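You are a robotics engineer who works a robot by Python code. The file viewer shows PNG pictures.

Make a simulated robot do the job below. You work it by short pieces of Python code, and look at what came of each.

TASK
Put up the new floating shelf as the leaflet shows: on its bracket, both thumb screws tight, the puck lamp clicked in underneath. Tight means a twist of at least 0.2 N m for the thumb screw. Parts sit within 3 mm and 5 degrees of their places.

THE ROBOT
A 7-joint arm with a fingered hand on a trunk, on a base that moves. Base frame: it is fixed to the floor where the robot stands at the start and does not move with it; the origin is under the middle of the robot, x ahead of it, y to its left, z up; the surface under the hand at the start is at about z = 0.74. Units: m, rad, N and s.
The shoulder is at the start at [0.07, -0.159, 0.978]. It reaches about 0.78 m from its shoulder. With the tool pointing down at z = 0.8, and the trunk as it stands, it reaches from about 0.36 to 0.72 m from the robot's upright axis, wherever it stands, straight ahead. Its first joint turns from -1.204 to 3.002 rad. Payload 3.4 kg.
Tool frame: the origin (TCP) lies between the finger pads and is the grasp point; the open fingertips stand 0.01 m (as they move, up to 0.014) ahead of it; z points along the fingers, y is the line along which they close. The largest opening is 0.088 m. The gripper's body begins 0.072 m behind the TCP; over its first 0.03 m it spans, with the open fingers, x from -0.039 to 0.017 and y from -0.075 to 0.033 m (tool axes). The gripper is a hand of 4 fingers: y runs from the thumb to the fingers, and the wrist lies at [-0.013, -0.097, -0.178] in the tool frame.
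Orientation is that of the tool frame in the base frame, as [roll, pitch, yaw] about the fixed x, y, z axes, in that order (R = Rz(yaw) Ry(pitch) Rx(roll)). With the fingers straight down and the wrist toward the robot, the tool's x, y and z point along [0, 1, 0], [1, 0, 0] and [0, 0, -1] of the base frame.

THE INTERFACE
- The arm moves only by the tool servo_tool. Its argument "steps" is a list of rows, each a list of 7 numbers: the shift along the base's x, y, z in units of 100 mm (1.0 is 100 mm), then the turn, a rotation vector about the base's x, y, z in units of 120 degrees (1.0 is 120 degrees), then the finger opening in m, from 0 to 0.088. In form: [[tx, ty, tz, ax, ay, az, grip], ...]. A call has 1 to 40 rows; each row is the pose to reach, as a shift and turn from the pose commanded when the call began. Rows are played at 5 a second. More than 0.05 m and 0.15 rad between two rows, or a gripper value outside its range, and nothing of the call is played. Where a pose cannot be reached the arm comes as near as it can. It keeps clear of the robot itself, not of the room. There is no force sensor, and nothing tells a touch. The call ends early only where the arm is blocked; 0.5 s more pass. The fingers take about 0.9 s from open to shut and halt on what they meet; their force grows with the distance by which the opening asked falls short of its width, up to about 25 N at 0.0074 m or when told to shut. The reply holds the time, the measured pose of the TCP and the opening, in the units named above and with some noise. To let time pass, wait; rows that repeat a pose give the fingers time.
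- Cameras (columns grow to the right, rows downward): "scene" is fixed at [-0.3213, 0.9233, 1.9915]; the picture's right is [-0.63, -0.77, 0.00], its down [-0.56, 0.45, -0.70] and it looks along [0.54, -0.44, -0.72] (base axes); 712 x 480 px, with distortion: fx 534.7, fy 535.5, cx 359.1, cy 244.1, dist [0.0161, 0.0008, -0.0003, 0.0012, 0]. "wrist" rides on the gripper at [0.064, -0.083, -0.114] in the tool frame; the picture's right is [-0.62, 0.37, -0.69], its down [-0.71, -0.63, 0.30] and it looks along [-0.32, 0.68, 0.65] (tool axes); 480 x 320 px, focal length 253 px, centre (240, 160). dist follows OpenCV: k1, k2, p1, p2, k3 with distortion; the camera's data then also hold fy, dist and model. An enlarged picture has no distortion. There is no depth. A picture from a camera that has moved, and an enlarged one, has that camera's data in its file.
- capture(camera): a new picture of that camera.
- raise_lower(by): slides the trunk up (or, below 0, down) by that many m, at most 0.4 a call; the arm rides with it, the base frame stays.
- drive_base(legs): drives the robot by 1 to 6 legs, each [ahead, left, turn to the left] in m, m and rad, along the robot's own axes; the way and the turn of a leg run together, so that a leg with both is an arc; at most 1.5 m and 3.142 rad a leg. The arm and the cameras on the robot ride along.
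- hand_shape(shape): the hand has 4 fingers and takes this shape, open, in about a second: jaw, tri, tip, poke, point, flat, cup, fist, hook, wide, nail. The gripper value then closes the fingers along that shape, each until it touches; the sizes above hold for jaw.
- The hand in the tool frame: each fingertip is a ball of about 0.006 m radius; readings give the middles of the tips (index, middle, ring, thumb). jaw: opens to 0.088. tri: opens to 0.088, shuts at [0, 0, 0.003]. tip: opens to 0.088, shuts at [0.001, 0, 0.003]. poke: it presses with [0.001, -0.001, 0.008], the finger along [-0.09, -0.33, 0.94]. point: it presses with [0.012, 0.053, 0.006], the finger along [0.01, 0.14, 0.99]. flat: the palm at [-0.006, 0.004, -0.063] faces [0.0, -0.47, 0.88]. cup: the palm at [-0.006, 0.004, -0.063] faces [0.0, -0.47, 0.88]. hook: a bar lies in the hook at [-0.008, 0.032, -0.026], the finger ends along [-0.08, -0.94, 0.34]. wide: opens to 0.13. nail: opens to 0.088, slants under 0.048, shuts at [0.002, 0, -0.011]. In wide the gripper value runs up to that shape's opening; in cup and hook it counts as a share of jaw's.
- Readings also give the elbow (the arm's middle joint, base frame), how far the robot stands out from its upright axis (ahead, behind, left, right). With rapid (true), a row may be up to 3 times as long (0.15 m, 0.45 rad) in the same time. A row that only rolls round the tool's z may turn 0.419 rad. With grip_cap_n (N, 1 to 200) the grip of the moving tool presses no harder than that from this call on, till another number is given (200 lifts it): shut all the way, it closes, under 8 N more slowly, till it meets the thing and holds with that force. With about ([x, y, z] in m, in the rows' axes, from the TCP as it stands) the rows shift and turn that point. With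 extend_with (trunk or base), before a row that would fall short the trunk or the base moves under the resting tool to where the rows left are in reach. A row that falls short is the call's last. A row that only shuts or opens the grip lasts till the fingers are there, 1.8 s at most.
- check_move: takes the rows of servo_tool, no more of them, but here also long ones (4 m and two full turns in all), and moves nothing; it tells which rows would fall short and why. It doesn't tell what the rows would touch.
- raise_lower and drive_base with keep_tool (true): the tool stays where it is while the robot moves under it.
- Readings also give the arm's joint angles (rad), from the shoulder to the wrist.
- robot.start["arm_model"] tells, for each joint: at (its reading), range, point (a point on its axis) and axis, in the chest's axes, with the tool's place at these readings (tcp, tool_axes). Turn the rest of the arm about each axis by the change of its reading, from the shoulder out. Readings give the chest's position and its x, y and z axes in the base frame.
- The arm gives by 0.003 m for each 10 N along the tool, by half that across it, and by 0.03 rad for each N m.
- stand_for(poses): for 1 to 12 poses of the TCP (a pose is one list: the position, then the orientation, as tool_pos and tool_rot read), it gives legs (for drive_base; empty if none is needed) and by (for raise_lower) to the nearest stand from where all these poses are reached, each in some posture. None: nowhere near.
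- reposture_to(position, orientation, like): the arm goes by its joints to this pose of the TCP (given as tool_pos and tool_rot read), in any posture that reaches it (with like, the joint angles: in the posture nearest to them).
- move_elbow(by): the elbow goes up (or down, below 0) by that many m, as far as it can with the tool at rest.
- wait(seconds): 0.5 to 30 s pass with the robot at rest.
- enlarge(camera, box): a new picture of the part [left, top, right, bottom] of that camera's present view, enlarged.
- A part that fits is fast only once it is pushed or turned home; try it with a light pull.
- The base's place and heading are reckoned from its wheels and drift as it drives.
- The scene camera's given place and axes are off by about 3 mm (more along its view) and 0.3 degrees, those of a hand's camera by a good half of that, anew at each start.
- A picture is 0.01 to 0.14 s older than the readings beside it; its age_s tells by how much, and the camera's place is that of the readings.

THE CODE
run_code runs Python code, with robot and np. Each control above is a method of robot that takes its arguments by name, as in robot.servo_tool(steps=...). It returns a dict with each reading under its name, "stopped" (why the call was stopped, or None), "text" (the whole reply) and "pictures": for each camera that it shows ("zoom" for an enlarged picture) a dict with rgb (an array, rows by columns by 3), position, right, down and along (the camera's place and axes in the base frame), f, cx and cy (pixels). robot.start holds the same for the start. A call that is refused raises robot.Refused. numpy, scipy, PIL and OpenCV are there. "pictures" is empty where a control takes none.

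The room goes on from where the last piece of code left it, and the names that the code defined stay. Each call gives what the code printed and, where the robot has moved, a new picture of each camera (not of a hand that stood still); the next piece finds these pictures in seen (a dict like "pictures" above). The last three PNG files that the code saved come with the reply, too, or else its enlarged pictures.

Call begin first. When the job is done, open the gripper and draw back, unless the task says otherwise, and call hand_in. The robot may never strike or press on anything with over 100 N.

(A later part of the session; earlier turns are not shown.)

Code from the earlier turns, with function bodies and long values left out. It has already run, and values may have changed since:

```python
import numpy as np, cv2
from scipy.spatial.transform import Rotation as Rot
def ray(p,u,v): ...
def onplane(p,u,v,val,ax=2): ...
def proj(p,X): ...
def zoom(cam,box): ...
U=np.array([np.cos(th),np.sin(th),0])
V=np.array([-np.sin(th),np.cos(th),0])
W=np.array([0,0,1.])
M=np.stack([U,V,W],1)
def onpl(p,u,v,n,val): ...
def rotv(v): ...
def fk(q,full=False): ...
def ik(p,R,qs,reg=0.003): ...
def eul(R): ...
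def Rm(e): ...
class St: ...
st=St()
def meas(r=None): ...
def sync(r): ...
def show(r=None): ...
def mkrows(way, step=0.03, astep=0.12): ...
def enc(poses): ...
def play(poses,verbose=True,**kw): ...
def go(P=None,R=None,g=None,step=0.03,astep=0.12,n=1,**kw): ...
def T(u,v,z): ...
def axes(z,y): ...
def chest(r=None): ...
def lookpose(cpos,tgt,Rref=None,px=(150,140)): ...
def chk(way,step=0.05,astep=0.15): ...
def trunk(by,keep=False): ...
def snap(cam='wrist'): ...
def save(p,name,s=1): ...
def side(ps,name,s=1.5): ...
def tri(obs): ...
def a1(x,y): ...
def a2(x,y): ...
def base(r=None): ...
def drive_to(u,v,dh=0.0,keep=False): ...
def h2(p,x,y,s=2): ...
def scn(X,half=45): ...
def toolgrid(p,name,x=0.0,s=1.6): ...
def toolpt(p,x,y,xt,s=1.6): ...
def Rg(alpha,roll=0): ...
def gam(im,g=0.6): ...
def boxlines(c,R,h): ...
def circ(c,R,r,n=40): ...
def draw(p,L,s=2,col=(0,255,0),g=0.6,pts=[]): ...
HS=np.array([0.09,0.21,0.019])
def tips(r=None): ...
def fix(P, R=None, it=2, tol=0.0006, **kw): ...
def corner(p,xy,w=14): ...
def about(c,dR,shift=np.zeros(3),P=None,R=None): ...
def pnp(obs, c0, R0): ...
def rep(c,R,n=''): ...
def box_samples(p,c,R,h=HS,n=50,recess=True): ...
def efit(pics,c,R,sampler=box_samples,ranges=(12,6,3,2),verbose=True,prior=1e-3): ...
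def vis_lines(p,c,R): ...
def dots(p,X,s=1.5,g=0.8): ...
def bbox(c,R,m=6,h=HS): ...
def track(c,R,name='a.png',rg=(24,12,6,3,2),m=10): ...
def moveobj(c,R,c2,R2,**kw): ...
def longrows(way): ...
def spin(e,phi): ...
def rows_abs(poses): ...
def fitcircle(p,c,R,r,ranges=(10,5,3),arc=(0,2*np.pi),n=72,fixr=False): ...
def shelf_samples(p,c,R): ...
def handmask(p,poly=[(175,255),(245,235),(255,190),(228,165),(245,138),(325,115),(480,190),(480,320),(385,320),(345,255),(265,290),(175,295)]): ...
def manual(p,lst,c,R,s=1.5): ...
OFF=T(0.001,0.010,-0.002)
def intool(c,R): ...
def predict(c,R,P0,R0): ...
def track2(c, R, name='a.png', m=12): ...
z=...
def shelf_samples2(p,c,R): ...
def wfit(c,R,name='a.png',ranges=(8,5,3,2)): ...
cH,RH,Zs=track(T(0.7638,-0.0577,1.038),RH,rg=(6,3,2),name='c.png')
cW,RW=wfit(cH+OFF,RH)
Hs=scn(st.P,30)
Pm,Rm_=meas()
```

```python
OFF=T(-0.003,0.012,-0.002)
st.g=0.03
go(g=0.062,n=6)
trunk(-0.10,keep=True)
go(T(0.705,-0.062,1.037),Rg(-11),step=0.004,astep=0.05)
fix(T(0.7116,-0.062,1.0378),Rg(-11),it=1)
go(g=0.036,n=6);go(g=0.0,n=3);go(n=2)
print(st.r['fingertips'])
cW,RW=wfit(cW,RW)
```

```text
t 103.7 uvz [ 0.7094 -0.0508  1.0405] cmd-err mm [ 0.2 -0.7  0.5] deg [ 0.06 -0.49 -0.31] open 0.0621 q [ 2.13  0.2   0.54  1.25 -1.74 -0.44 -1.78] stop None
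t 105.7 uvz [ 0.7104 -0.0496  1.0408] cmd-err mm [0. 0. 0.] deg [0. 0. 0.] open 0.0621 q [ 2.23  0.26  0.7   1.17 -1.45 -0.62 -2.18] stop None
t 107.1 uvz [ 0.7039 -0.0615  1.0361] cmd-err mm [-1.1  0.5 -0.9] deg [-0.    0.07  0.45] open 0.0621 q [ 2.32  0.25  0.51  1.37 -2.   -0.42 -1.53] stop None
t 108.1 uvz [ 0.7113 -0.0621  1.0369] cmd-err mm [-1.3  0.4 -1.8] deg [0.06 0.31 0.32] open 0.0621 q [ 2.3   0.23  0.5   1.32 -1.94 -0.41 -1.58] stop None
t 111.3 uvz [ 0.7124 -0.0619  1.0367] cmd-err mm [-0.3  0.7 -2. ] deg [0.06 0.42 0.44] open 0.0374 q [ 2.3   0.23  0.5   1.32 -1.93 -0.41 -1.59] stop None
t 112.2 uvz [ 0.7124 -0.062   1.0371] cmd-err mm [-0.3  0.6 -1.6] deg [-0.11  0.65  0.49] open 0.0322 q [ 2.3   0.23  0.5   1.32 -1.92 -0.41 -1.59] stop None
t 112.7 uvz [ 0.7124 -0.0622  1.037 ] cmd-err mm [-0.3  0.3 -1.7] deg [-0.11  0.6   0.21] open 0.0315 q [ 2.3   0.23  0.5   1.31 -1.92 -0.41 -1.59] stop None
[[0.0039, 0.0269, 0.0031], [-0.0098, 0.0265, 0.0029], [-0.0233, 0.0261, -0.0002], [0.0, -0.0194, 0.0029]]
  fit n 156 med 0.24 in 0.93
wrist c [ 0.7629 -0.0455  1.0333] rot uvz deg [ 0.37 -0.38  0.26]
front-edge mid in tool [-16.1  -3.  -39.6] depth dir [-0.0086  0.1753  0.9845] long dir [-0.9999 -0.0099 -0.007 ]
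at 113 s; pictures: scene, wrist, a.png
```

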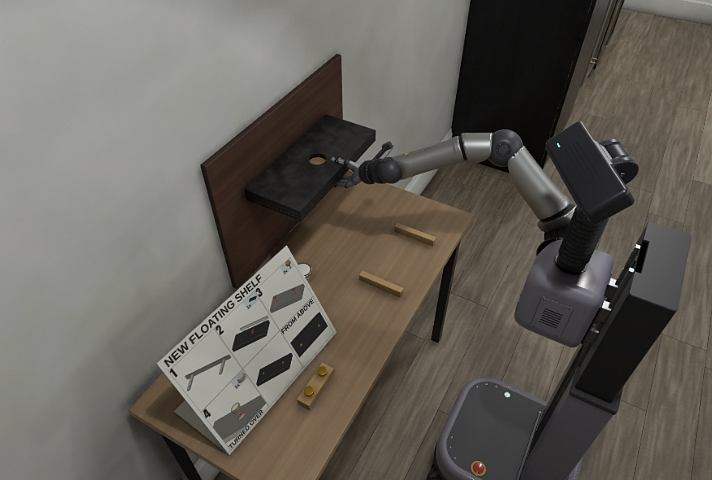

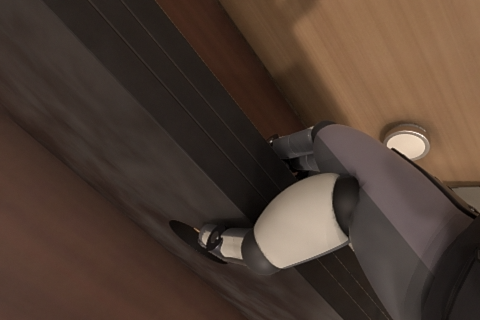

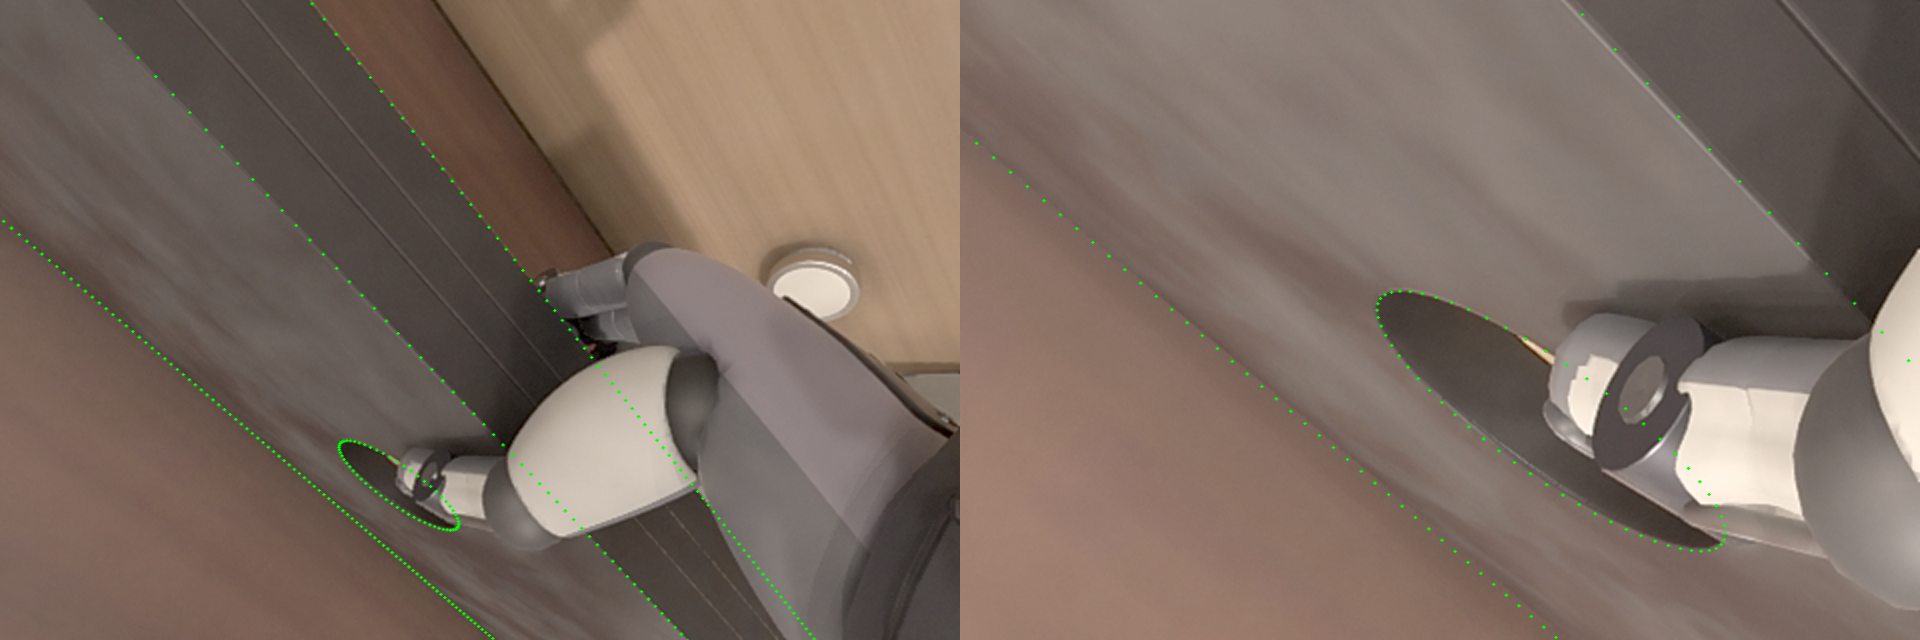

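```python
cH,RH=T(0.7638,-0.0577,1.038),RH
P0,R0=meas()
go(st.P-0.012*U+0.003*W,step=0.003)
go(st.P+0.018*W,step=0.003)
cH,RH,Zs=track2(*predict(cH,RH,P0,R0))
print(st.r['fingertips'],[(cH+RH@[.09,s*.13,-.019])@M for s in(1,-1)])
```

```text
t 114.2 uvz [ 0.7009 -0.0632  1.0385] cmd-err mm [ 0.2 -0.6 -3.2] deg [-0.17  0.88  0.38] open 0.0324 q [ 2.34  0.25  0.5   1.39 -1.96 -0.43 -1.55] stop None
t 115.9 uvz [ 0.7017 -0.063   1.0576] cmd-err mm [ 1.  -0.5 -2.1] deg [-0.06  0.54  0.32] open 0.0324 q [ 2.38  0.24  0.49  1.38 -1.87 -0.42 -1.62] stop None
score 0.243
 c [ 0.7529 -0.0578  1.0521] rot uvz deg [-1.69  2.82 -0.59]
front-edge mid in tool [-18.1  -4.6 -41.6] depth dir [0.0087 0.2307 0.973 ] long dir [-0.9996  0.0297  0.0019]
[[0.0047, 0.028, 0.0037], [-0.0099, 0.0276, 0.0031], [-0.0232, 0.0277, 0.0006], [-0.0007, -0.0182, 0.0027]] [array([0.8431, 0.0706, 1.0248]), array([ 0.8406, -0.1893,  1.0326])]
at 116 s; pictures: scene, wrist, a.png
```

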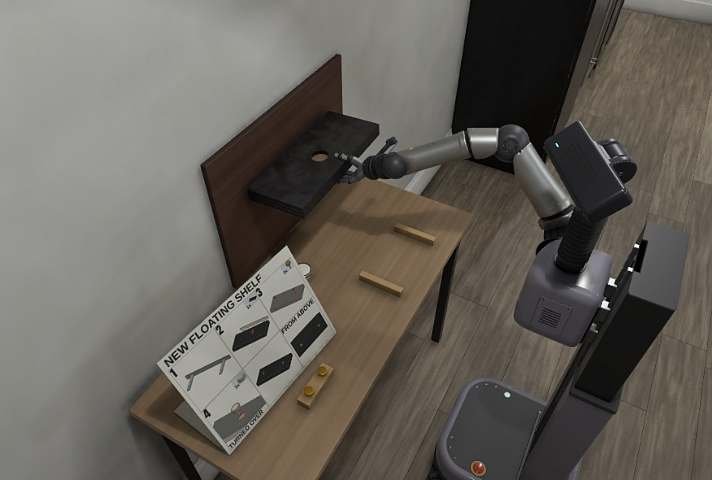

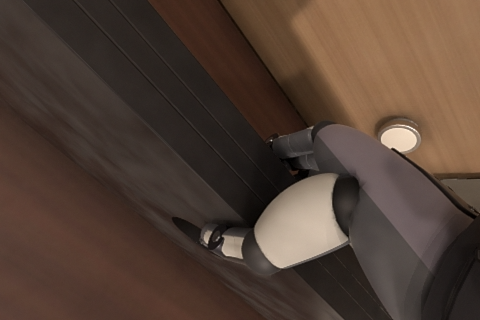

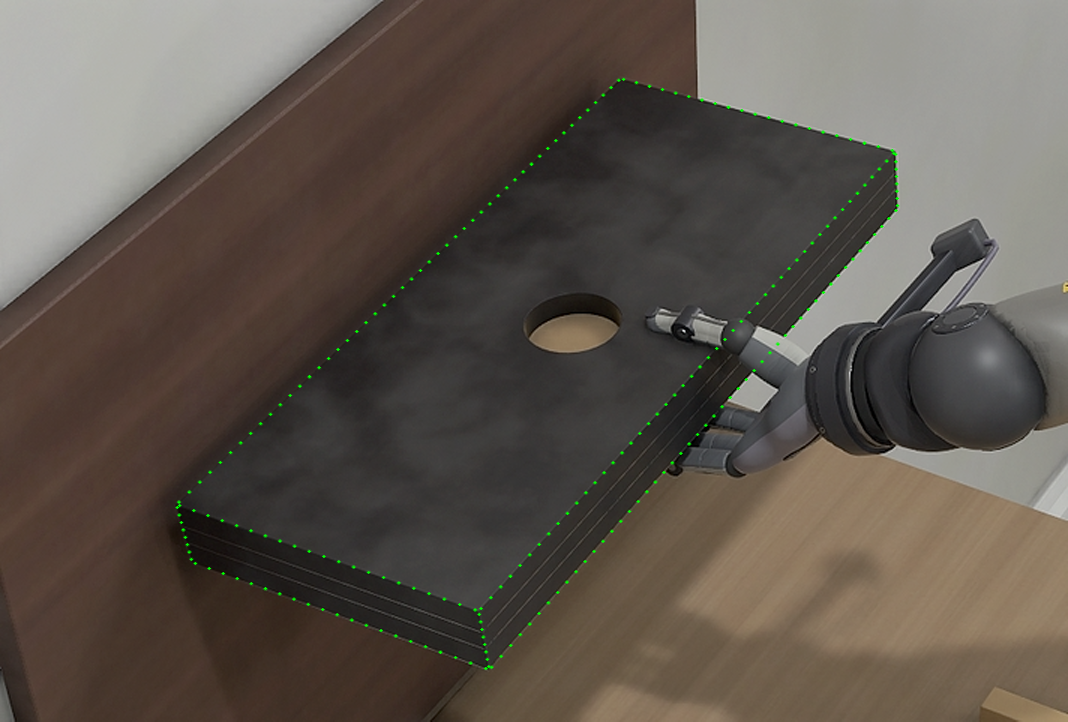

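```python
P0,R0=meas()
go(st.P+0.015*W-0.02*U,rotv(-V*np.radians(3))@st.R,step=0.005)
go(st.P-0.14*U,step=0.012)
cH,RH,Zs=track2(*predict(cH,RH,P0,R0))
P0,R0=meas()
drive_to(-0.08,0.03,dh=base()[1])
cH,RH,Zs=track2(*predict(cH,RH,P0,R0))
print(st.r['fingertips'])
```

```text
t 118.3 uvz [ 0.6806 -0.0632  1.076 ] cmd-err mm [-0.1 -0.6  1.3] deg [0.32 0.04 0.38] open 0.0327 q [ 2.45  0.29  0.51  1.52 -2.09 -0.47 -1.42] stop None
t 121.5 uvz [ 0.5397 -0.0627  1.0756] cmd-err mm [-1.  -0.2  0.9] deg [0.38 0.04 0.32] open 0.0327 q [ 2.79  0.5   0.52  2.15 -2.27 -0.74 -1.19] stop None
score 0.249
 c [ 0.5916 -0.0577  1.0719] rot uvz deg [ 0.39  0.15 -1.41]
front-edge mid in tool [-19.1  -4.6 -41.2] depth dir [0.0225 0.2448 0.9693] long dir [-0.9997  0.0057  0.0218]
t 122.9 uvz [ 0.489  -0.0911  1.0746] cmd-err mm [0. 0. 0.] deg [0. 0. 0.] open 0.0327 q [ 2.79  0.51  0.52  2.16 -2.27 -0.75 -1.19] stop None
base (array([-0.0797,  0.0261]), np.float64(2.7564561247528374e-05))
score 0.25
 c [ 0.5415 -0.0818  1.0736] rot uvz deg [-1.32 -0.13  0.31]
front-edge mid in tool [-20.9  -6.6 -40. ] depth dir [-0.0026  0.2412  0.9705] long dir [-0.9996  0.0265 -0.0093]
[[0.0057, 0.0286, 0.003], [-0.0099, 0.0276, 0.0031], [-0.0236, 0.0281, -0.0002], [0.0005, -0.018, 0.0014]]
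at 123 s; pictures: scene, wrist, a.png
```

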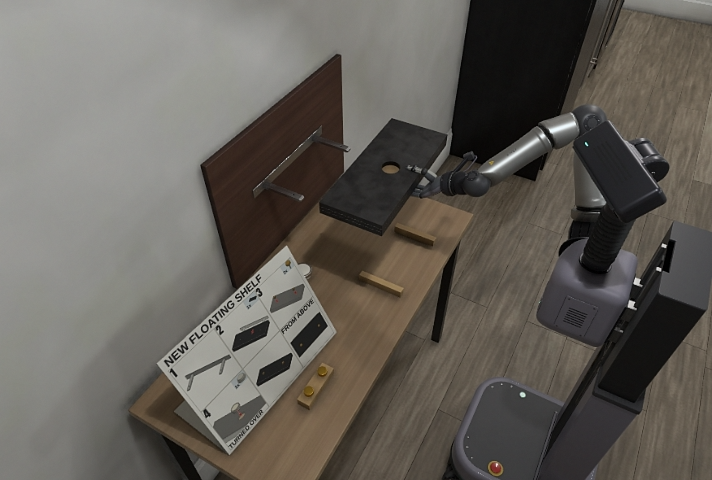

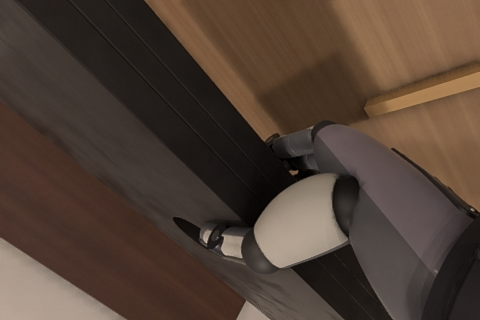

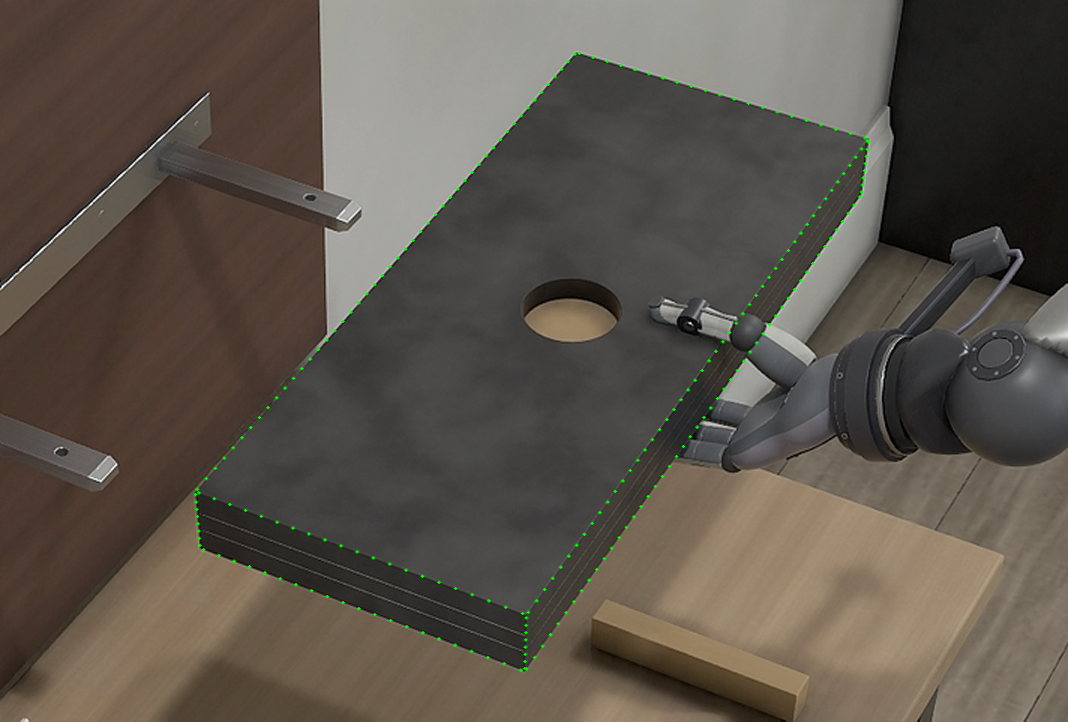

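```python
print([ (onplane(*h2(Zs,*q,1.5),0.765)@M) for q in [(591,621),(606,601),(808,676),(793,697)]])
ZBt=zoom('scene',[350,215,450,305]);save(ZBt,'b.png')
OFF=T(-0.003,0.007,-0.001);intool(cH,RH)
Pm,Rm_=meas()
# in-hand transform relative to the commanded pose
def grab(c,R): return R.T@(st.P-c),R.T@st.R
GH=grab(cH,RH)
def toolfor(c,R,G=None):
    G=G or GH;return c+R@G[0],R@G[1]
def hinge(beta,up,zp,v=-0.083):
    R=rotv(V*np.radians(beta))@M;return T(up,v,zp)-R@np.array([0.09,0,-0.019]),R
path=[(6,0.62,0.95),(12,0.60,0.82),(22,0.545,0.785),(30,0.53,0.77),(45,0.51,0.768),(60,0.49,0.768),(75,0.48,0.768),(90,0.47,0.768)]
poses=[toolfor(*hinge(*a)) for a in path]
for P,R in poses:print(P@M,(P+R@[-0.013,-0.097,-0.178])@M)
r=robot.check_move(steps=rows_abs(poses));print(r['text'])
```

```text
[array([ 0.5554, -0.1891,  0.765 ]), array([ 0.5551, -0.21  ,  0.765 ]), array([ 0.4167, -0.2097,  0.765 ]), array([ 0.4176, -0.1886,  0.765 ])]
front-edge mid in tool [-15.9  -7.6 -39.8] depth dir [-0.0026  0.2412  0.9705] long dir [-0.9996  0.0265 -0.0093]
[ 0.4803 -0.092   0.9847] [ 0.2906 -0.08    1.0565]
[ 0.4647 -0.092   0.8691] [ 0.2836 -0.08    0.9603]
[ 0.4203 -0.092   0.8569] [ 0.2577 -0.08    0.9781]
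[ 0.4165 -0.092   0.8585] [ 0.2724 -0.08    1.0012]
[ 0.4233 -0.092   0.8829] [ 0.3211 -0.08    1.058 ]
[ 0.436  -0.092   0.9014] [ 0.3826 -0.08    1.0971]
[ 0.4623 -0.092   0.9109] [ 0.4614 -0.08    1.1137]
[ 0.4899 -0.092   0.9106] [ 0.5415 -0.08    1.1067]
every row is in reach
fingertips at the last pose, as now bent (base frame): [[0.466, 0.086, 0.9], [0.462, 0.099, 0.9], [0.456, 0.112, 0.903], [0.506, 0.106, 0.912]]
at 123 s; pictures: scene, wrist, b.png
```

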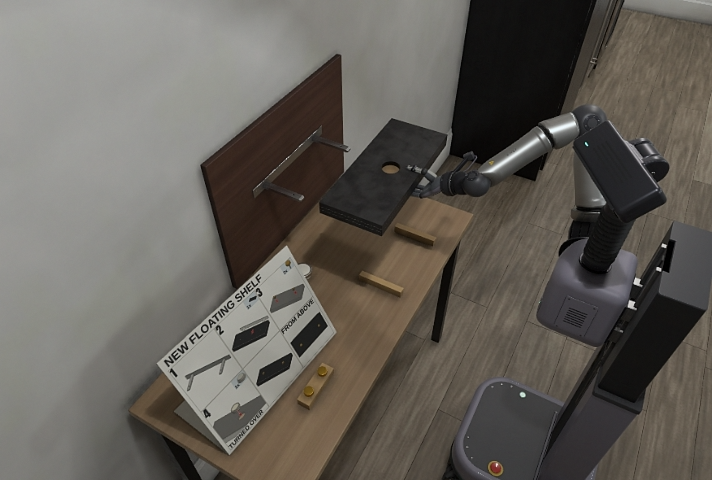

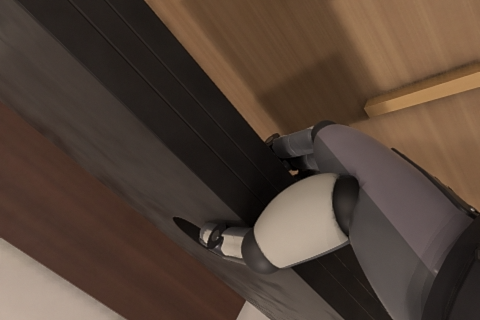

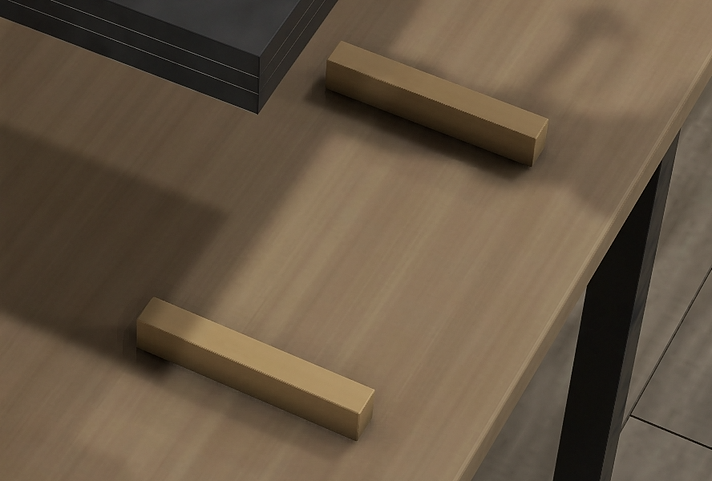

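```python
def backedge(c,R): print('back edge lows',[((c+R@[.09,s*.12,t*.019])@M).round(4) for s in(1,-1) for t in (-1,1)])
def run(path,step=0.012,astep=0.04):
    P0,R0=meas()
    ok=play(mkrows([(*toolfor(*hinge(*a)),None) for a in path],step,astep))
    global cH,RH,Zs
    cH,RH,Zs=track2(*predict(cH,RH,P0,R0));backedge(cH,RH);print(st.r['fingertips']);return ok
run([(4,0.62,0.95),(10,0.60,0.83),(22,0.545,0.785),(28,0.535,0.775)])
```

```text
t 128.7 uvz [ 0.4195 -0.0901  0.859 ] cmd-err mm [ 1.   1.9 -0.5] deg [ 0.09 -0.01 -0.21] open 0.0332 q [ 2.48  0.46  0.44  2.31 -2.26 -0.71 -1.06] stop None
score 0.238
 c [ 0.4651 -0.0889  0.831 ] rot uvz deg [ 0.79 28.59 -4.33]
front-edge mid in tool [-14.1  -4.4 -38.7] depth dir [0.0642 0.25   0.9661] long dir [-0.9979  0.0156  0.0623]
back edge lows [array([0.5439, 0.0251, 0.7706]), array([0.5621, 0.0239, 0.804 ]), array([ 0.5257, -0.2142,  0.7719]), array([ 0.5439, -0.2154,  0.8052])]
[[0.0051, 0.0284, 0.004], [-0.0087, 0.0296, 0.0027], [-0.0235, 0.0284, 0.0013], [0.0013, -0.0173, 0.0013]]
at 129 s; pictures: scene, wrist, a.png
```

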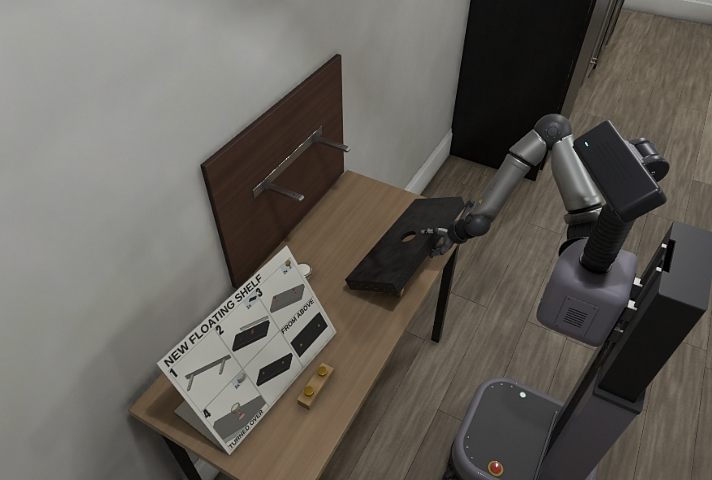

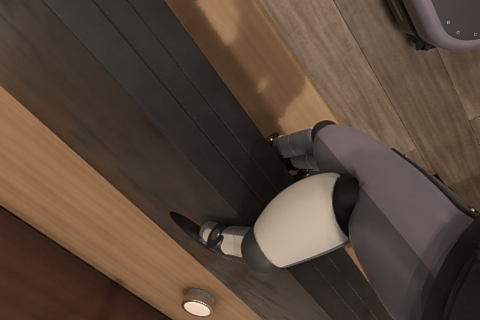

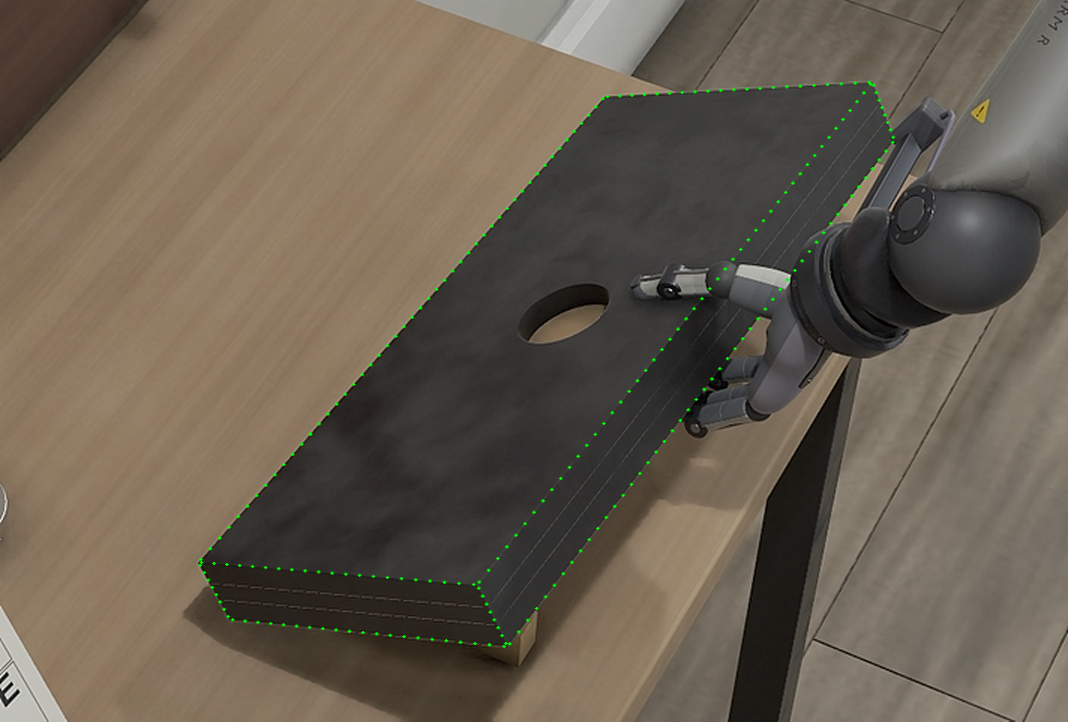

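```python
GH=grab(cH,RH)
run([(32,0.52,0.77),(45,0.50,0.769),(60,0.485,0.769)],astep=0.035)
```

```text
t 132.9 uvz [ 0.4317 -0.0872  0.9056] cmd-err mm [-0.1  2.7  0.7] deg [ 0.13 -0.5   0.04] open 0.0324 q [ 2.48  0.52  0.61  1.85 -0.92 -0.95 -2.38] stop None
score 0.24
 c [ 0.458  -0.0844  0.8623] rot uvz deg [ 0.88 58.34 -6.65]
front-edge mid in tool [-20.5  -5.9 -38. ] depth dir [0.1583 0.2322 0.9597] long dir [-0.985  -0.0301  0.1697]
back edge lows [array([0.5011, 0.028 , 0.7709]), array([0.5333, 0.0255, 0.7908]), array([ 0.4761, -0.2105,  0.7808]), array([ 0.5084, -0.213 ,  0.8007])]
[[0.0063, 0.0283, 0.0038], [-0.01, 0.0279, 0.0029], [-0.0238, 0.0272, 0.001], [0.0024, -0.0175, 0.0026]]
at 133 s; pictures: scene, wrist, a.png
```

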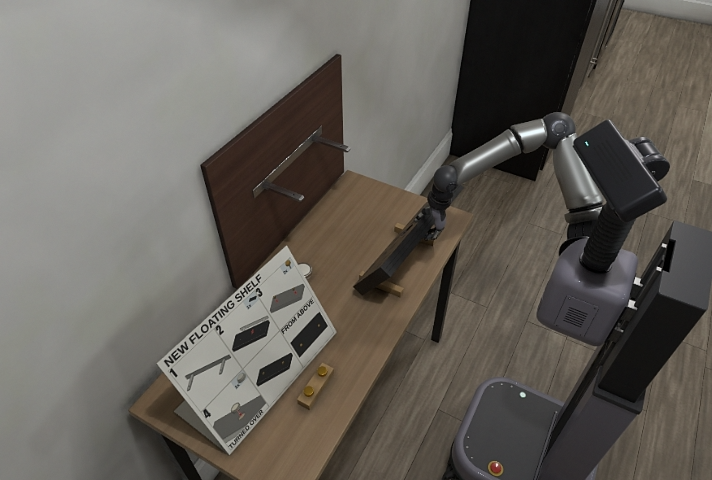

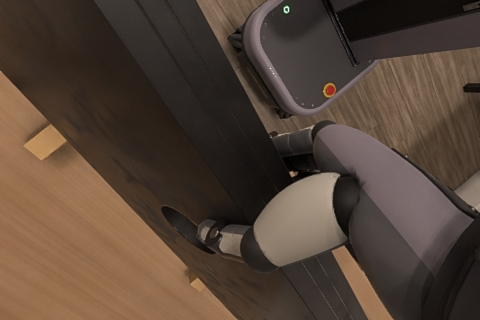

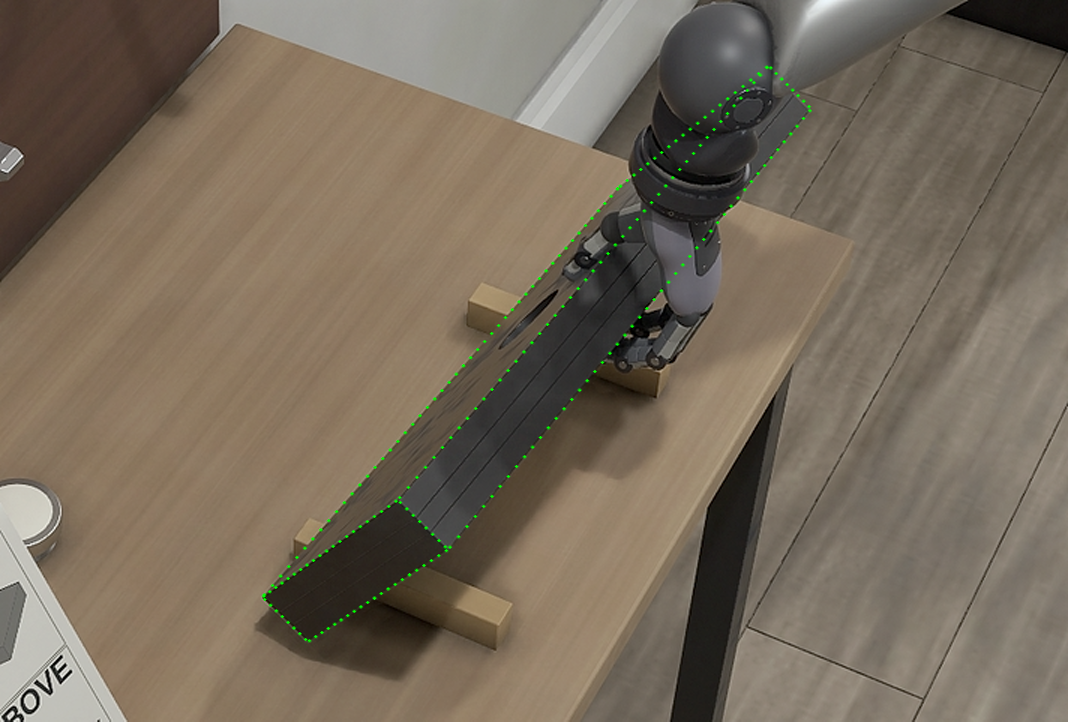

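```python
def Gfrom(edge,tilt,flip=False):
    t=np.radians(tilt);d=np.array([0,np.sin(t),np.cos(t)]);l=np.array([1.,0,0]) if flip else np.array([-1.,0,0])
    Rs=np.stack([d,l,np.cross(d,l)],1);cs=np.array(edge)+0.09*d   # shelf in tool
    return -Rs.T@cs,Rs.T
def toolfor(c,R,G=None):
    G=G or GH;return c+R@G[0]+OFF,R@G[1]
GH=Gfrom([-0.016,-0.005,-0.039],13.5)
P,R=toolfor(*hinge(60,0.487,0.764));print((P-st.P)@M,np.degrees(Rot.from_matrix(R@st.R.T).as_rotvec()@M))
go(P,R,step=0.003,astep=0.02)
cH,RH,Zs=track2(*hinge(60,0.487,0.764));backedge(cH,RH)
```

```text
[ 0.0019 -0.0022 -0.0082] [-3.2293  1.0025 -2.0664]
t 134.1 uvz [ 0.4341 -0.0907  0.8986] cmd-err mm [0.4 1.3 1.9] deg [ 0.34 -0.59  0.1 ] open 0.0323 q [ 2.47  0.46  0.59  1.82 -0.92 -0.97 -2.34] stop None
score 0.238
 c [ 0.4602 -0.0877  0.8536] rot uvz deg [ 3.19 58.55 -5.9 ]
front-edge mid in tool [-15.6  -4.5 -38.4] depth dir [0.0659 0.2221 0.9728] long dir [-0.9935 -0.0762  0.0847]
back edge lows [array([0.5041, 0.0279, 0.7667]), array([0.5363, 0.0244, 0.7865]), array([ 0.4772, -0.2105,  0.7671]), array([ 0.5095, -0.2141,  0.7869])]
at 134 s; pictures: scene, wrist, a.png
```

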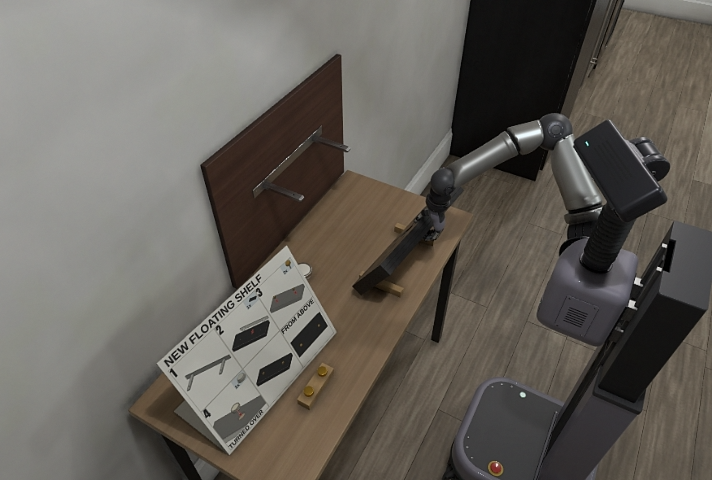

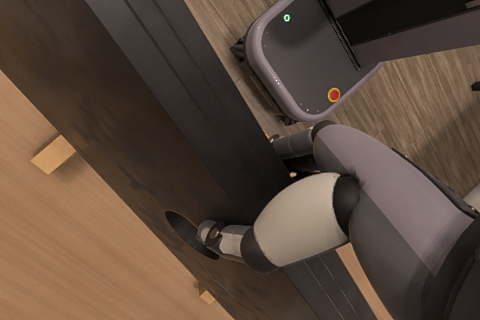

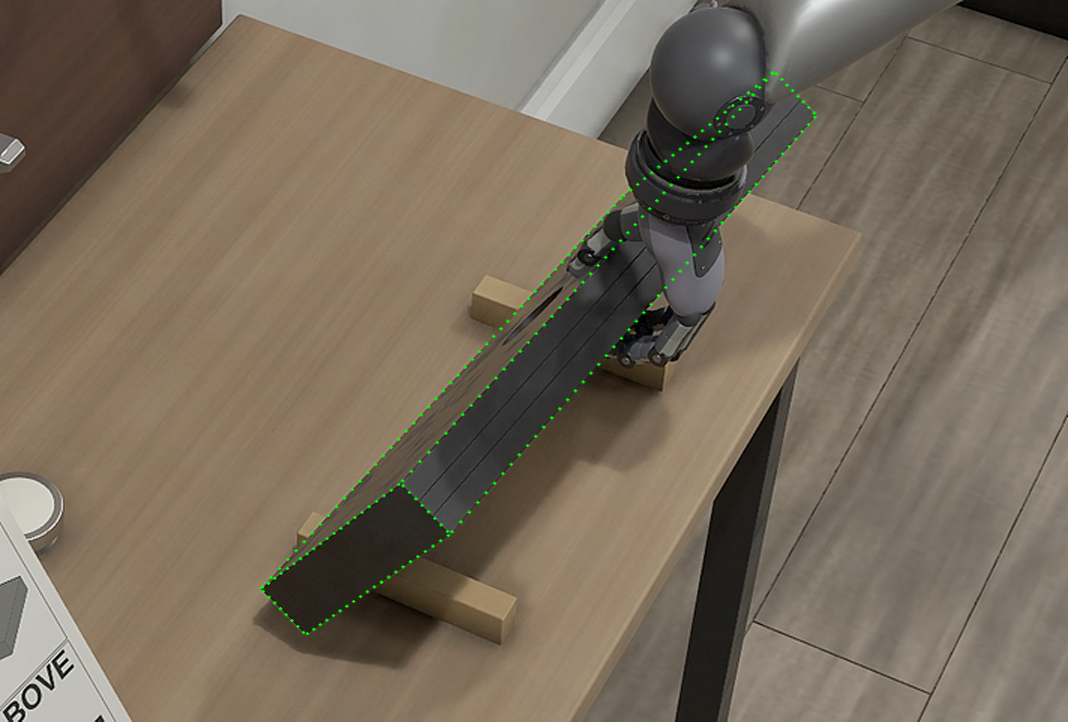

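```python
def hinge_about(c,R,ang,edge=(0.09,0,-0.019),n=16,shift=np.zeros(3)):
    piv=c+R@np.array(edge)+OFF;ax=R[:,1].copy();ax[2]=0;ax/=np.linalg.norm(ax)
    if ax@V<0:ax=-ax
    return [(*about(piv,rotv(ax*np.radians(ang)*k/n),shift*k/n),st.g) for k in range(1,n+1)]
beta=np.degrees(np.arcsin(-RH[2,0]));print(beta)
poses=hinge_about(cH,RH,90-beta,shift=-0.001*W)
r=robot.check_move(steps=enc(poses));print(r['text'].split('\n')[0])
if 'every row' in r['text']:
    P0,R0=meas();play(poses)
    cH,RH,Zs=track2(*predict(cH,RH,P0,R0));backedge(cH,RH);print(st.r['fingertips'])
```

```text
58.60418805383728
every row is in reach
t 138.5 uvz [ 0.5067 -0.098   0.9079] cmd-err mm [-2.4  2.4  3.9] deg [ 0.19 -1.01 -0.51] open 0.0308 q [ 1.86 -0.02  0.27  0.27 -0.14 -2.   -3.01] stop None
score 0.233
 c [ 0.5086 -0.0934  0.8562] rot uvz deg [ 4.52 88.35 -4.87]
front-edge mid in tool [-14.3  -4.7 -36.4] depth dir [0.0667 0.2025 0.977 ] long dir [-0.9947 -0.0636  0.0811]
back edge lows [array([0.5047, 0.0275, 0.7654]), array([0.5425, 0.0235, 0.7665]), array([ 0.4796, -0.2112,  0.7661]), array([ 0.5174, -0.2152,  0.7671])]
[[0.005, 0.0258, 0.0039], [-0.0098, 0.0248, 0.0033], [-0.0226, 0.0238, -0.0005], [-0.0007, -0.0203, 0.0023]]
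at 139 s; pictures: scene, wrist, a.png
```

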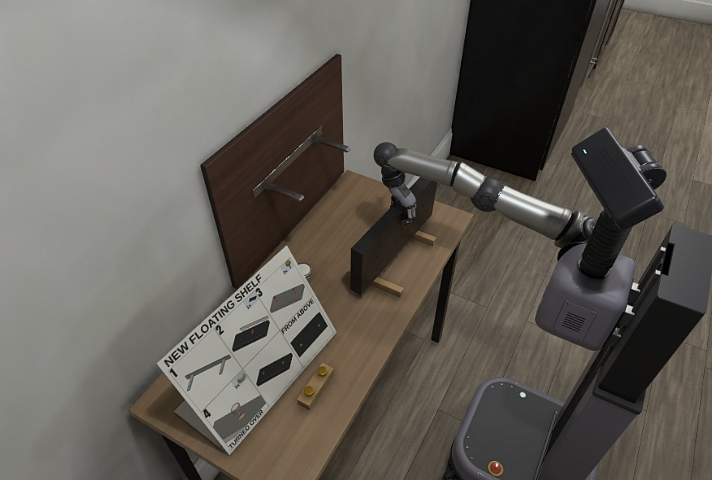

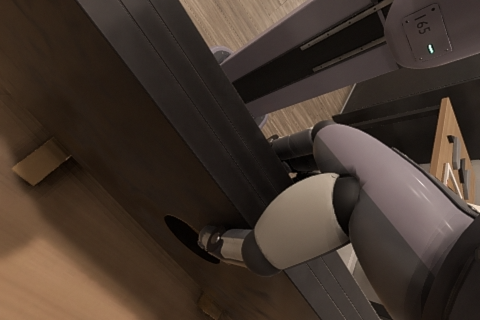

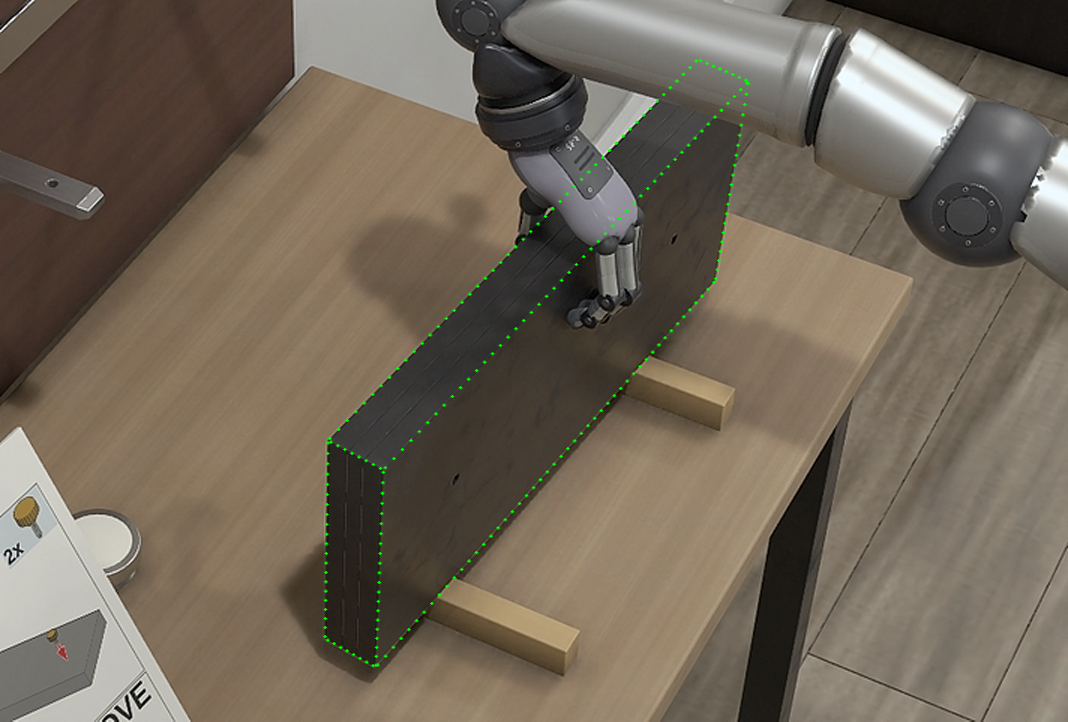

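```python
st.g=0.03
go(g=0.05,n=8)
cH,RH,Zs=track(cH,RH,rg=(8,4,2));backedge(cH,RH)
go(g=0.08,n=5)
cH,RH,Zs=track(cH,RH,rg=(8,4,2));backedge(cH,RH)
print(tips()@M)
```

```text
t 140.6 uvz [ 0.5065 -0.0981  0.9081] cmd-err mm [-2.5  2.4  4.1] deg [ 0.19 -1.01 -0.51] open 0.0507 q [ 1.85 -0.02  0.27  0.26 -0.14 -2.   -3.01] stop None
  fit n 205 med 0.19 in 0.99
 c [ 0.5106 -0.093   0.8565] rot uvz deg [ 4.58 89.75 -4.81]
back edge lows [array([0.5044, 0.028 , 0.7662]), array([0.5422, 0.0241, 0.7663]), array([ 0.4794, -0.2107,  0.7667]), array([ 0.5172, -0.2146,  0.7669])]
t 142.7 uvz [ 0.5066 -0.098   0.908 ] cmd-err mm [-2.5  2.5  4. ] deg [ 0.19 -1.01 -0.51] open 0.0809 q [ 1.85 -0.02  0.27  0.26 -0.14 -2.   -3.01] stop None
  fit n 205 med 0.17 in 0.98
 c [ 0.5108 -0.0936  0.8558] rot uvz deg [ 4.59 89.79 -4.82]
back edge lows [array([0.5046, 0.0275, 0.7655]), array([0.5424, 0.0236, 0.7656]), array([ 0.4796, -0.2112,  0.7661]), array([ 0.5174, -0.2151,  0.7662])]
[[ 0.4626 -0.1008  0.8933]
 [ 0.4628 -0.087   0.895 ]
 [ 0.4603 -0.0734  0.8984]
 [ 0.5521 -0.0998  0.917 ]]
at 143 s; pictures: scene, wrist, a.png
```

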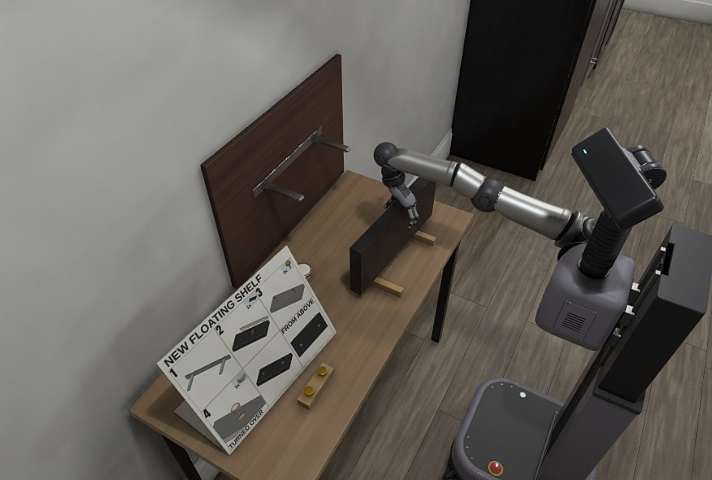

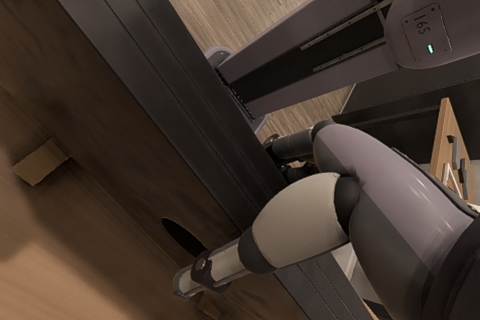

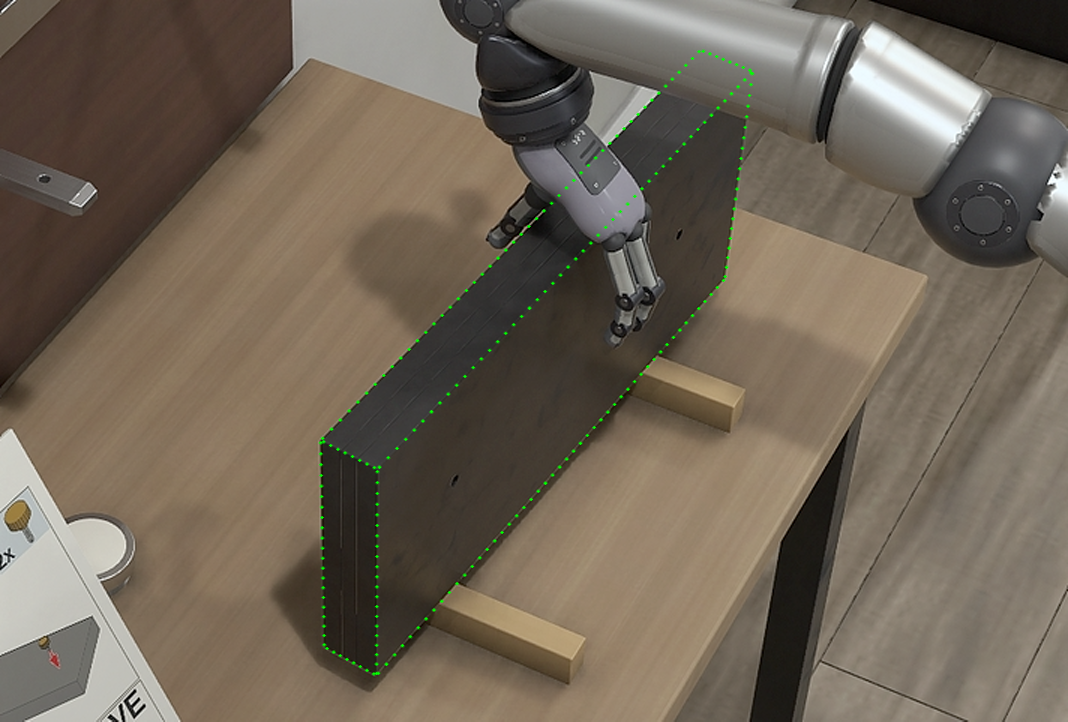

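```python
cSt,RSt=cH.copy(),RH.copy()
trunk(0.13)
go(T(0.47,-0.10,1.06),Rg(70),g=0.088)
poses=[(T(0.47,-0.10,1.06),spin(70+20*k/9,20*k)) for k in range(1,10)]
r=robot.check_move(steps=rows_abs(poses));print(r['text'])
```

```text
t 144.6 uvz [ 0.5069 -0.0987  1.0352] cmd-err mm [0. 0. 0.] deg [0. 0. 0.] open 0.0809 q [ 1.84 -0.03  0.22  0.24 -0.09 -2.01 -3.02] stop None
t 146.5 uvz [ 0.4699 -0.1017  1.0602] cmd-err mm [-0.1 -1.7  0.2] deg [-0.06 -0.2  -0.07] open 0.0825 q [ 2.31  0.07  0.28  1.06 -0.2  -1.58 -2.93] stop None
every row is in reach
fingertips at the last pose, as now bent (base frame): [[0.517, 0.106, 1.058], [0.523, 0.093, 1.057], [0.529, 0.079, 1.06], [0.426, 0.064, 1.059]]
at 147 s; pictures: scene, wrist
```

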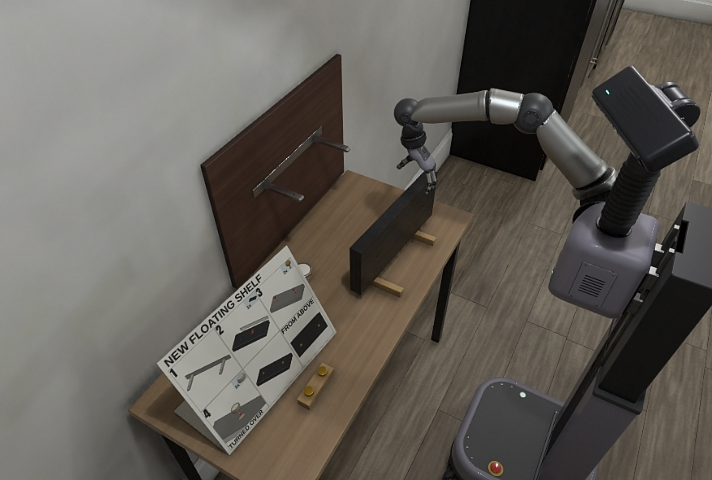

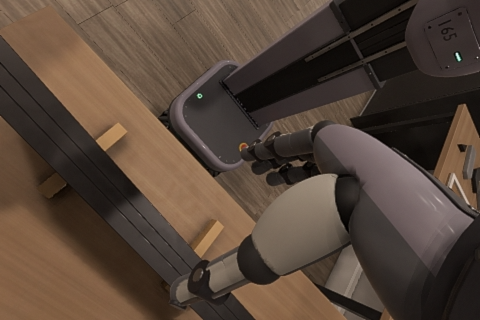

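```python
play(mkrows([(P,R,None) for P,R in poses],0.03,0.12))
cH,RH,Zs=track(cSt,RSt,rg=(8,4,2));backedge(cH,RH)
def Gfrom(edge,tilt,flip=False):
    t=np.radians(tilt);d=np.array([0,np.sin(t),np.cos(t)]);l=np.array([1.,0,0]) if flip else np.array([-1.,0,0])
    Rs=np.stack([d,l,np.cross(d,l)],1);cs=np.array(edge)+0.09*d
    return -Rs.T@cs,Rs.T
GH=Gfrom([-0.0045,-0.003,-0.040],9,flip=True)
def upright(u,v,yaw,z=0.858):
    return T(u,v,z),rotv(W*np.radians(yaw))@rotv(V*np.pi/2)@M
P,R=toolfor(cH,RH);print(P@M,M.T@R)
poses=[(P+0.06*W,R),(P,R),toolfor(*upright(0.475,-0.2,-6))]+[toolfor(*upright(0.475,-0.2,-a)) for a in range(20,181,20)]+[toolfor(*upright(0.475,-0.083,-180))]
r=robot.check_move(steps=rows_abs(poses));print(r['text'])
print(st.r['chest position'])
```

```text
t 153.2 uvz [ 0.4704 -0.1006  1.0611] cmd-err mm [ 0.4 -0.6  1.1] deg [ 0.11 -0.09  0.01] open 0.0825 q [ 2.73 -0.32 -0.18  1.83  0.92 -0.39 -0.68] stop None
  fit n 236 med 0.15 in 1.0
 c [ 0.5107 -0.0933  0.8561] rot uvz deg [ 4.59 89.77 -4.83]
back edge lows [array([0.5045, 0.0278, 0.7658]), array([0.5423, 0.0238, 0.7659]), array([ 0.4795, -0.2109,  0.7663]), array([ 0.5173, -0.2149,  0.7664])]
[ 0.5048 -0.0814  0.9051] [[ 0.1045  0.9826 -0.1532]
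 [ 0.9945 -0.1036  0.0137]
 [-0.0024 -0.1538 -0.9881]]
every row is in reach
fingertips at the last pose, as now bent (base frame): [[0.428, 0.08, 0.897], [0.422, 0.093, 0.896], [0.416, 0.107, 0.899], [0.518, 0.122, 0.914]]
[-0.082, -0.0068, 1.1463]
at 153 s; pictures: scene, wrist, a.png
```

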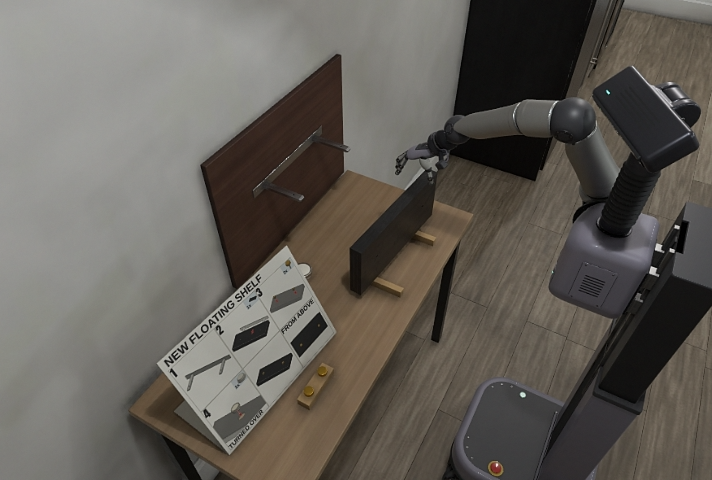

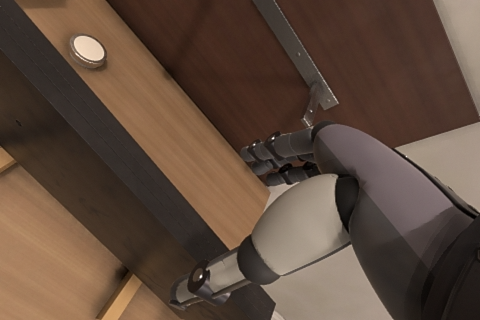

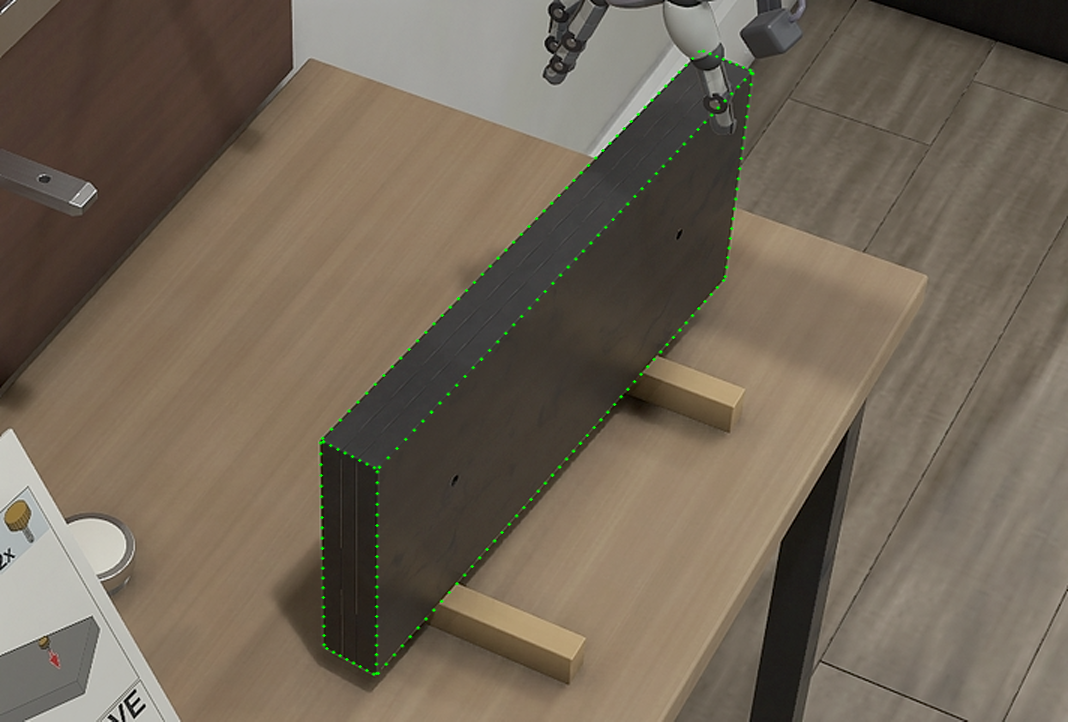

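```python
n=RH[:,2];val=(cH-0.019*n)@n
for q in [(455,480),(679,234)]:print('hole',RH.T@(onpl(*h2(Zs,*q,1.5),n,val)-cH))
Wn=handmask(snap());Wn1=zoom('wrist',[0,90,60,150])
go(P+0.07*W,R)
Wo=handmask(snap());Wo1=zoom('wrist',[0,0,240,160])
Lh=boxlines(cH+OFF,RH,HS)+[circ(cH+OFF+RH@[-0.01,s*0.13,-0.019],RH,0.0035) for s in(1,-1)]
save(draw(Wn,Lh,2.5),'a.png');save(draw(Wn1,Lh,2),'b.png');save(draw(Wo,Lh,2.5),'c.png')
```

```text
hole [-0.009   0.1292 -0.019 ]
hole [-0.0093 -0.131  -0.019 ]
t 155.6 uvz [ 0.5046 -0.0817  0.9763] cmd-err mm [-0.2 -0.3  1.2] deg [ 0.35  0.32 -0.12] open 0.0825 q [ 2.42 -0.1   0.04  1.56 -0.14 -0.38  0.34] stop None
at 156 s; pictures: scene, wrist, a.png, b.png, c.png
```

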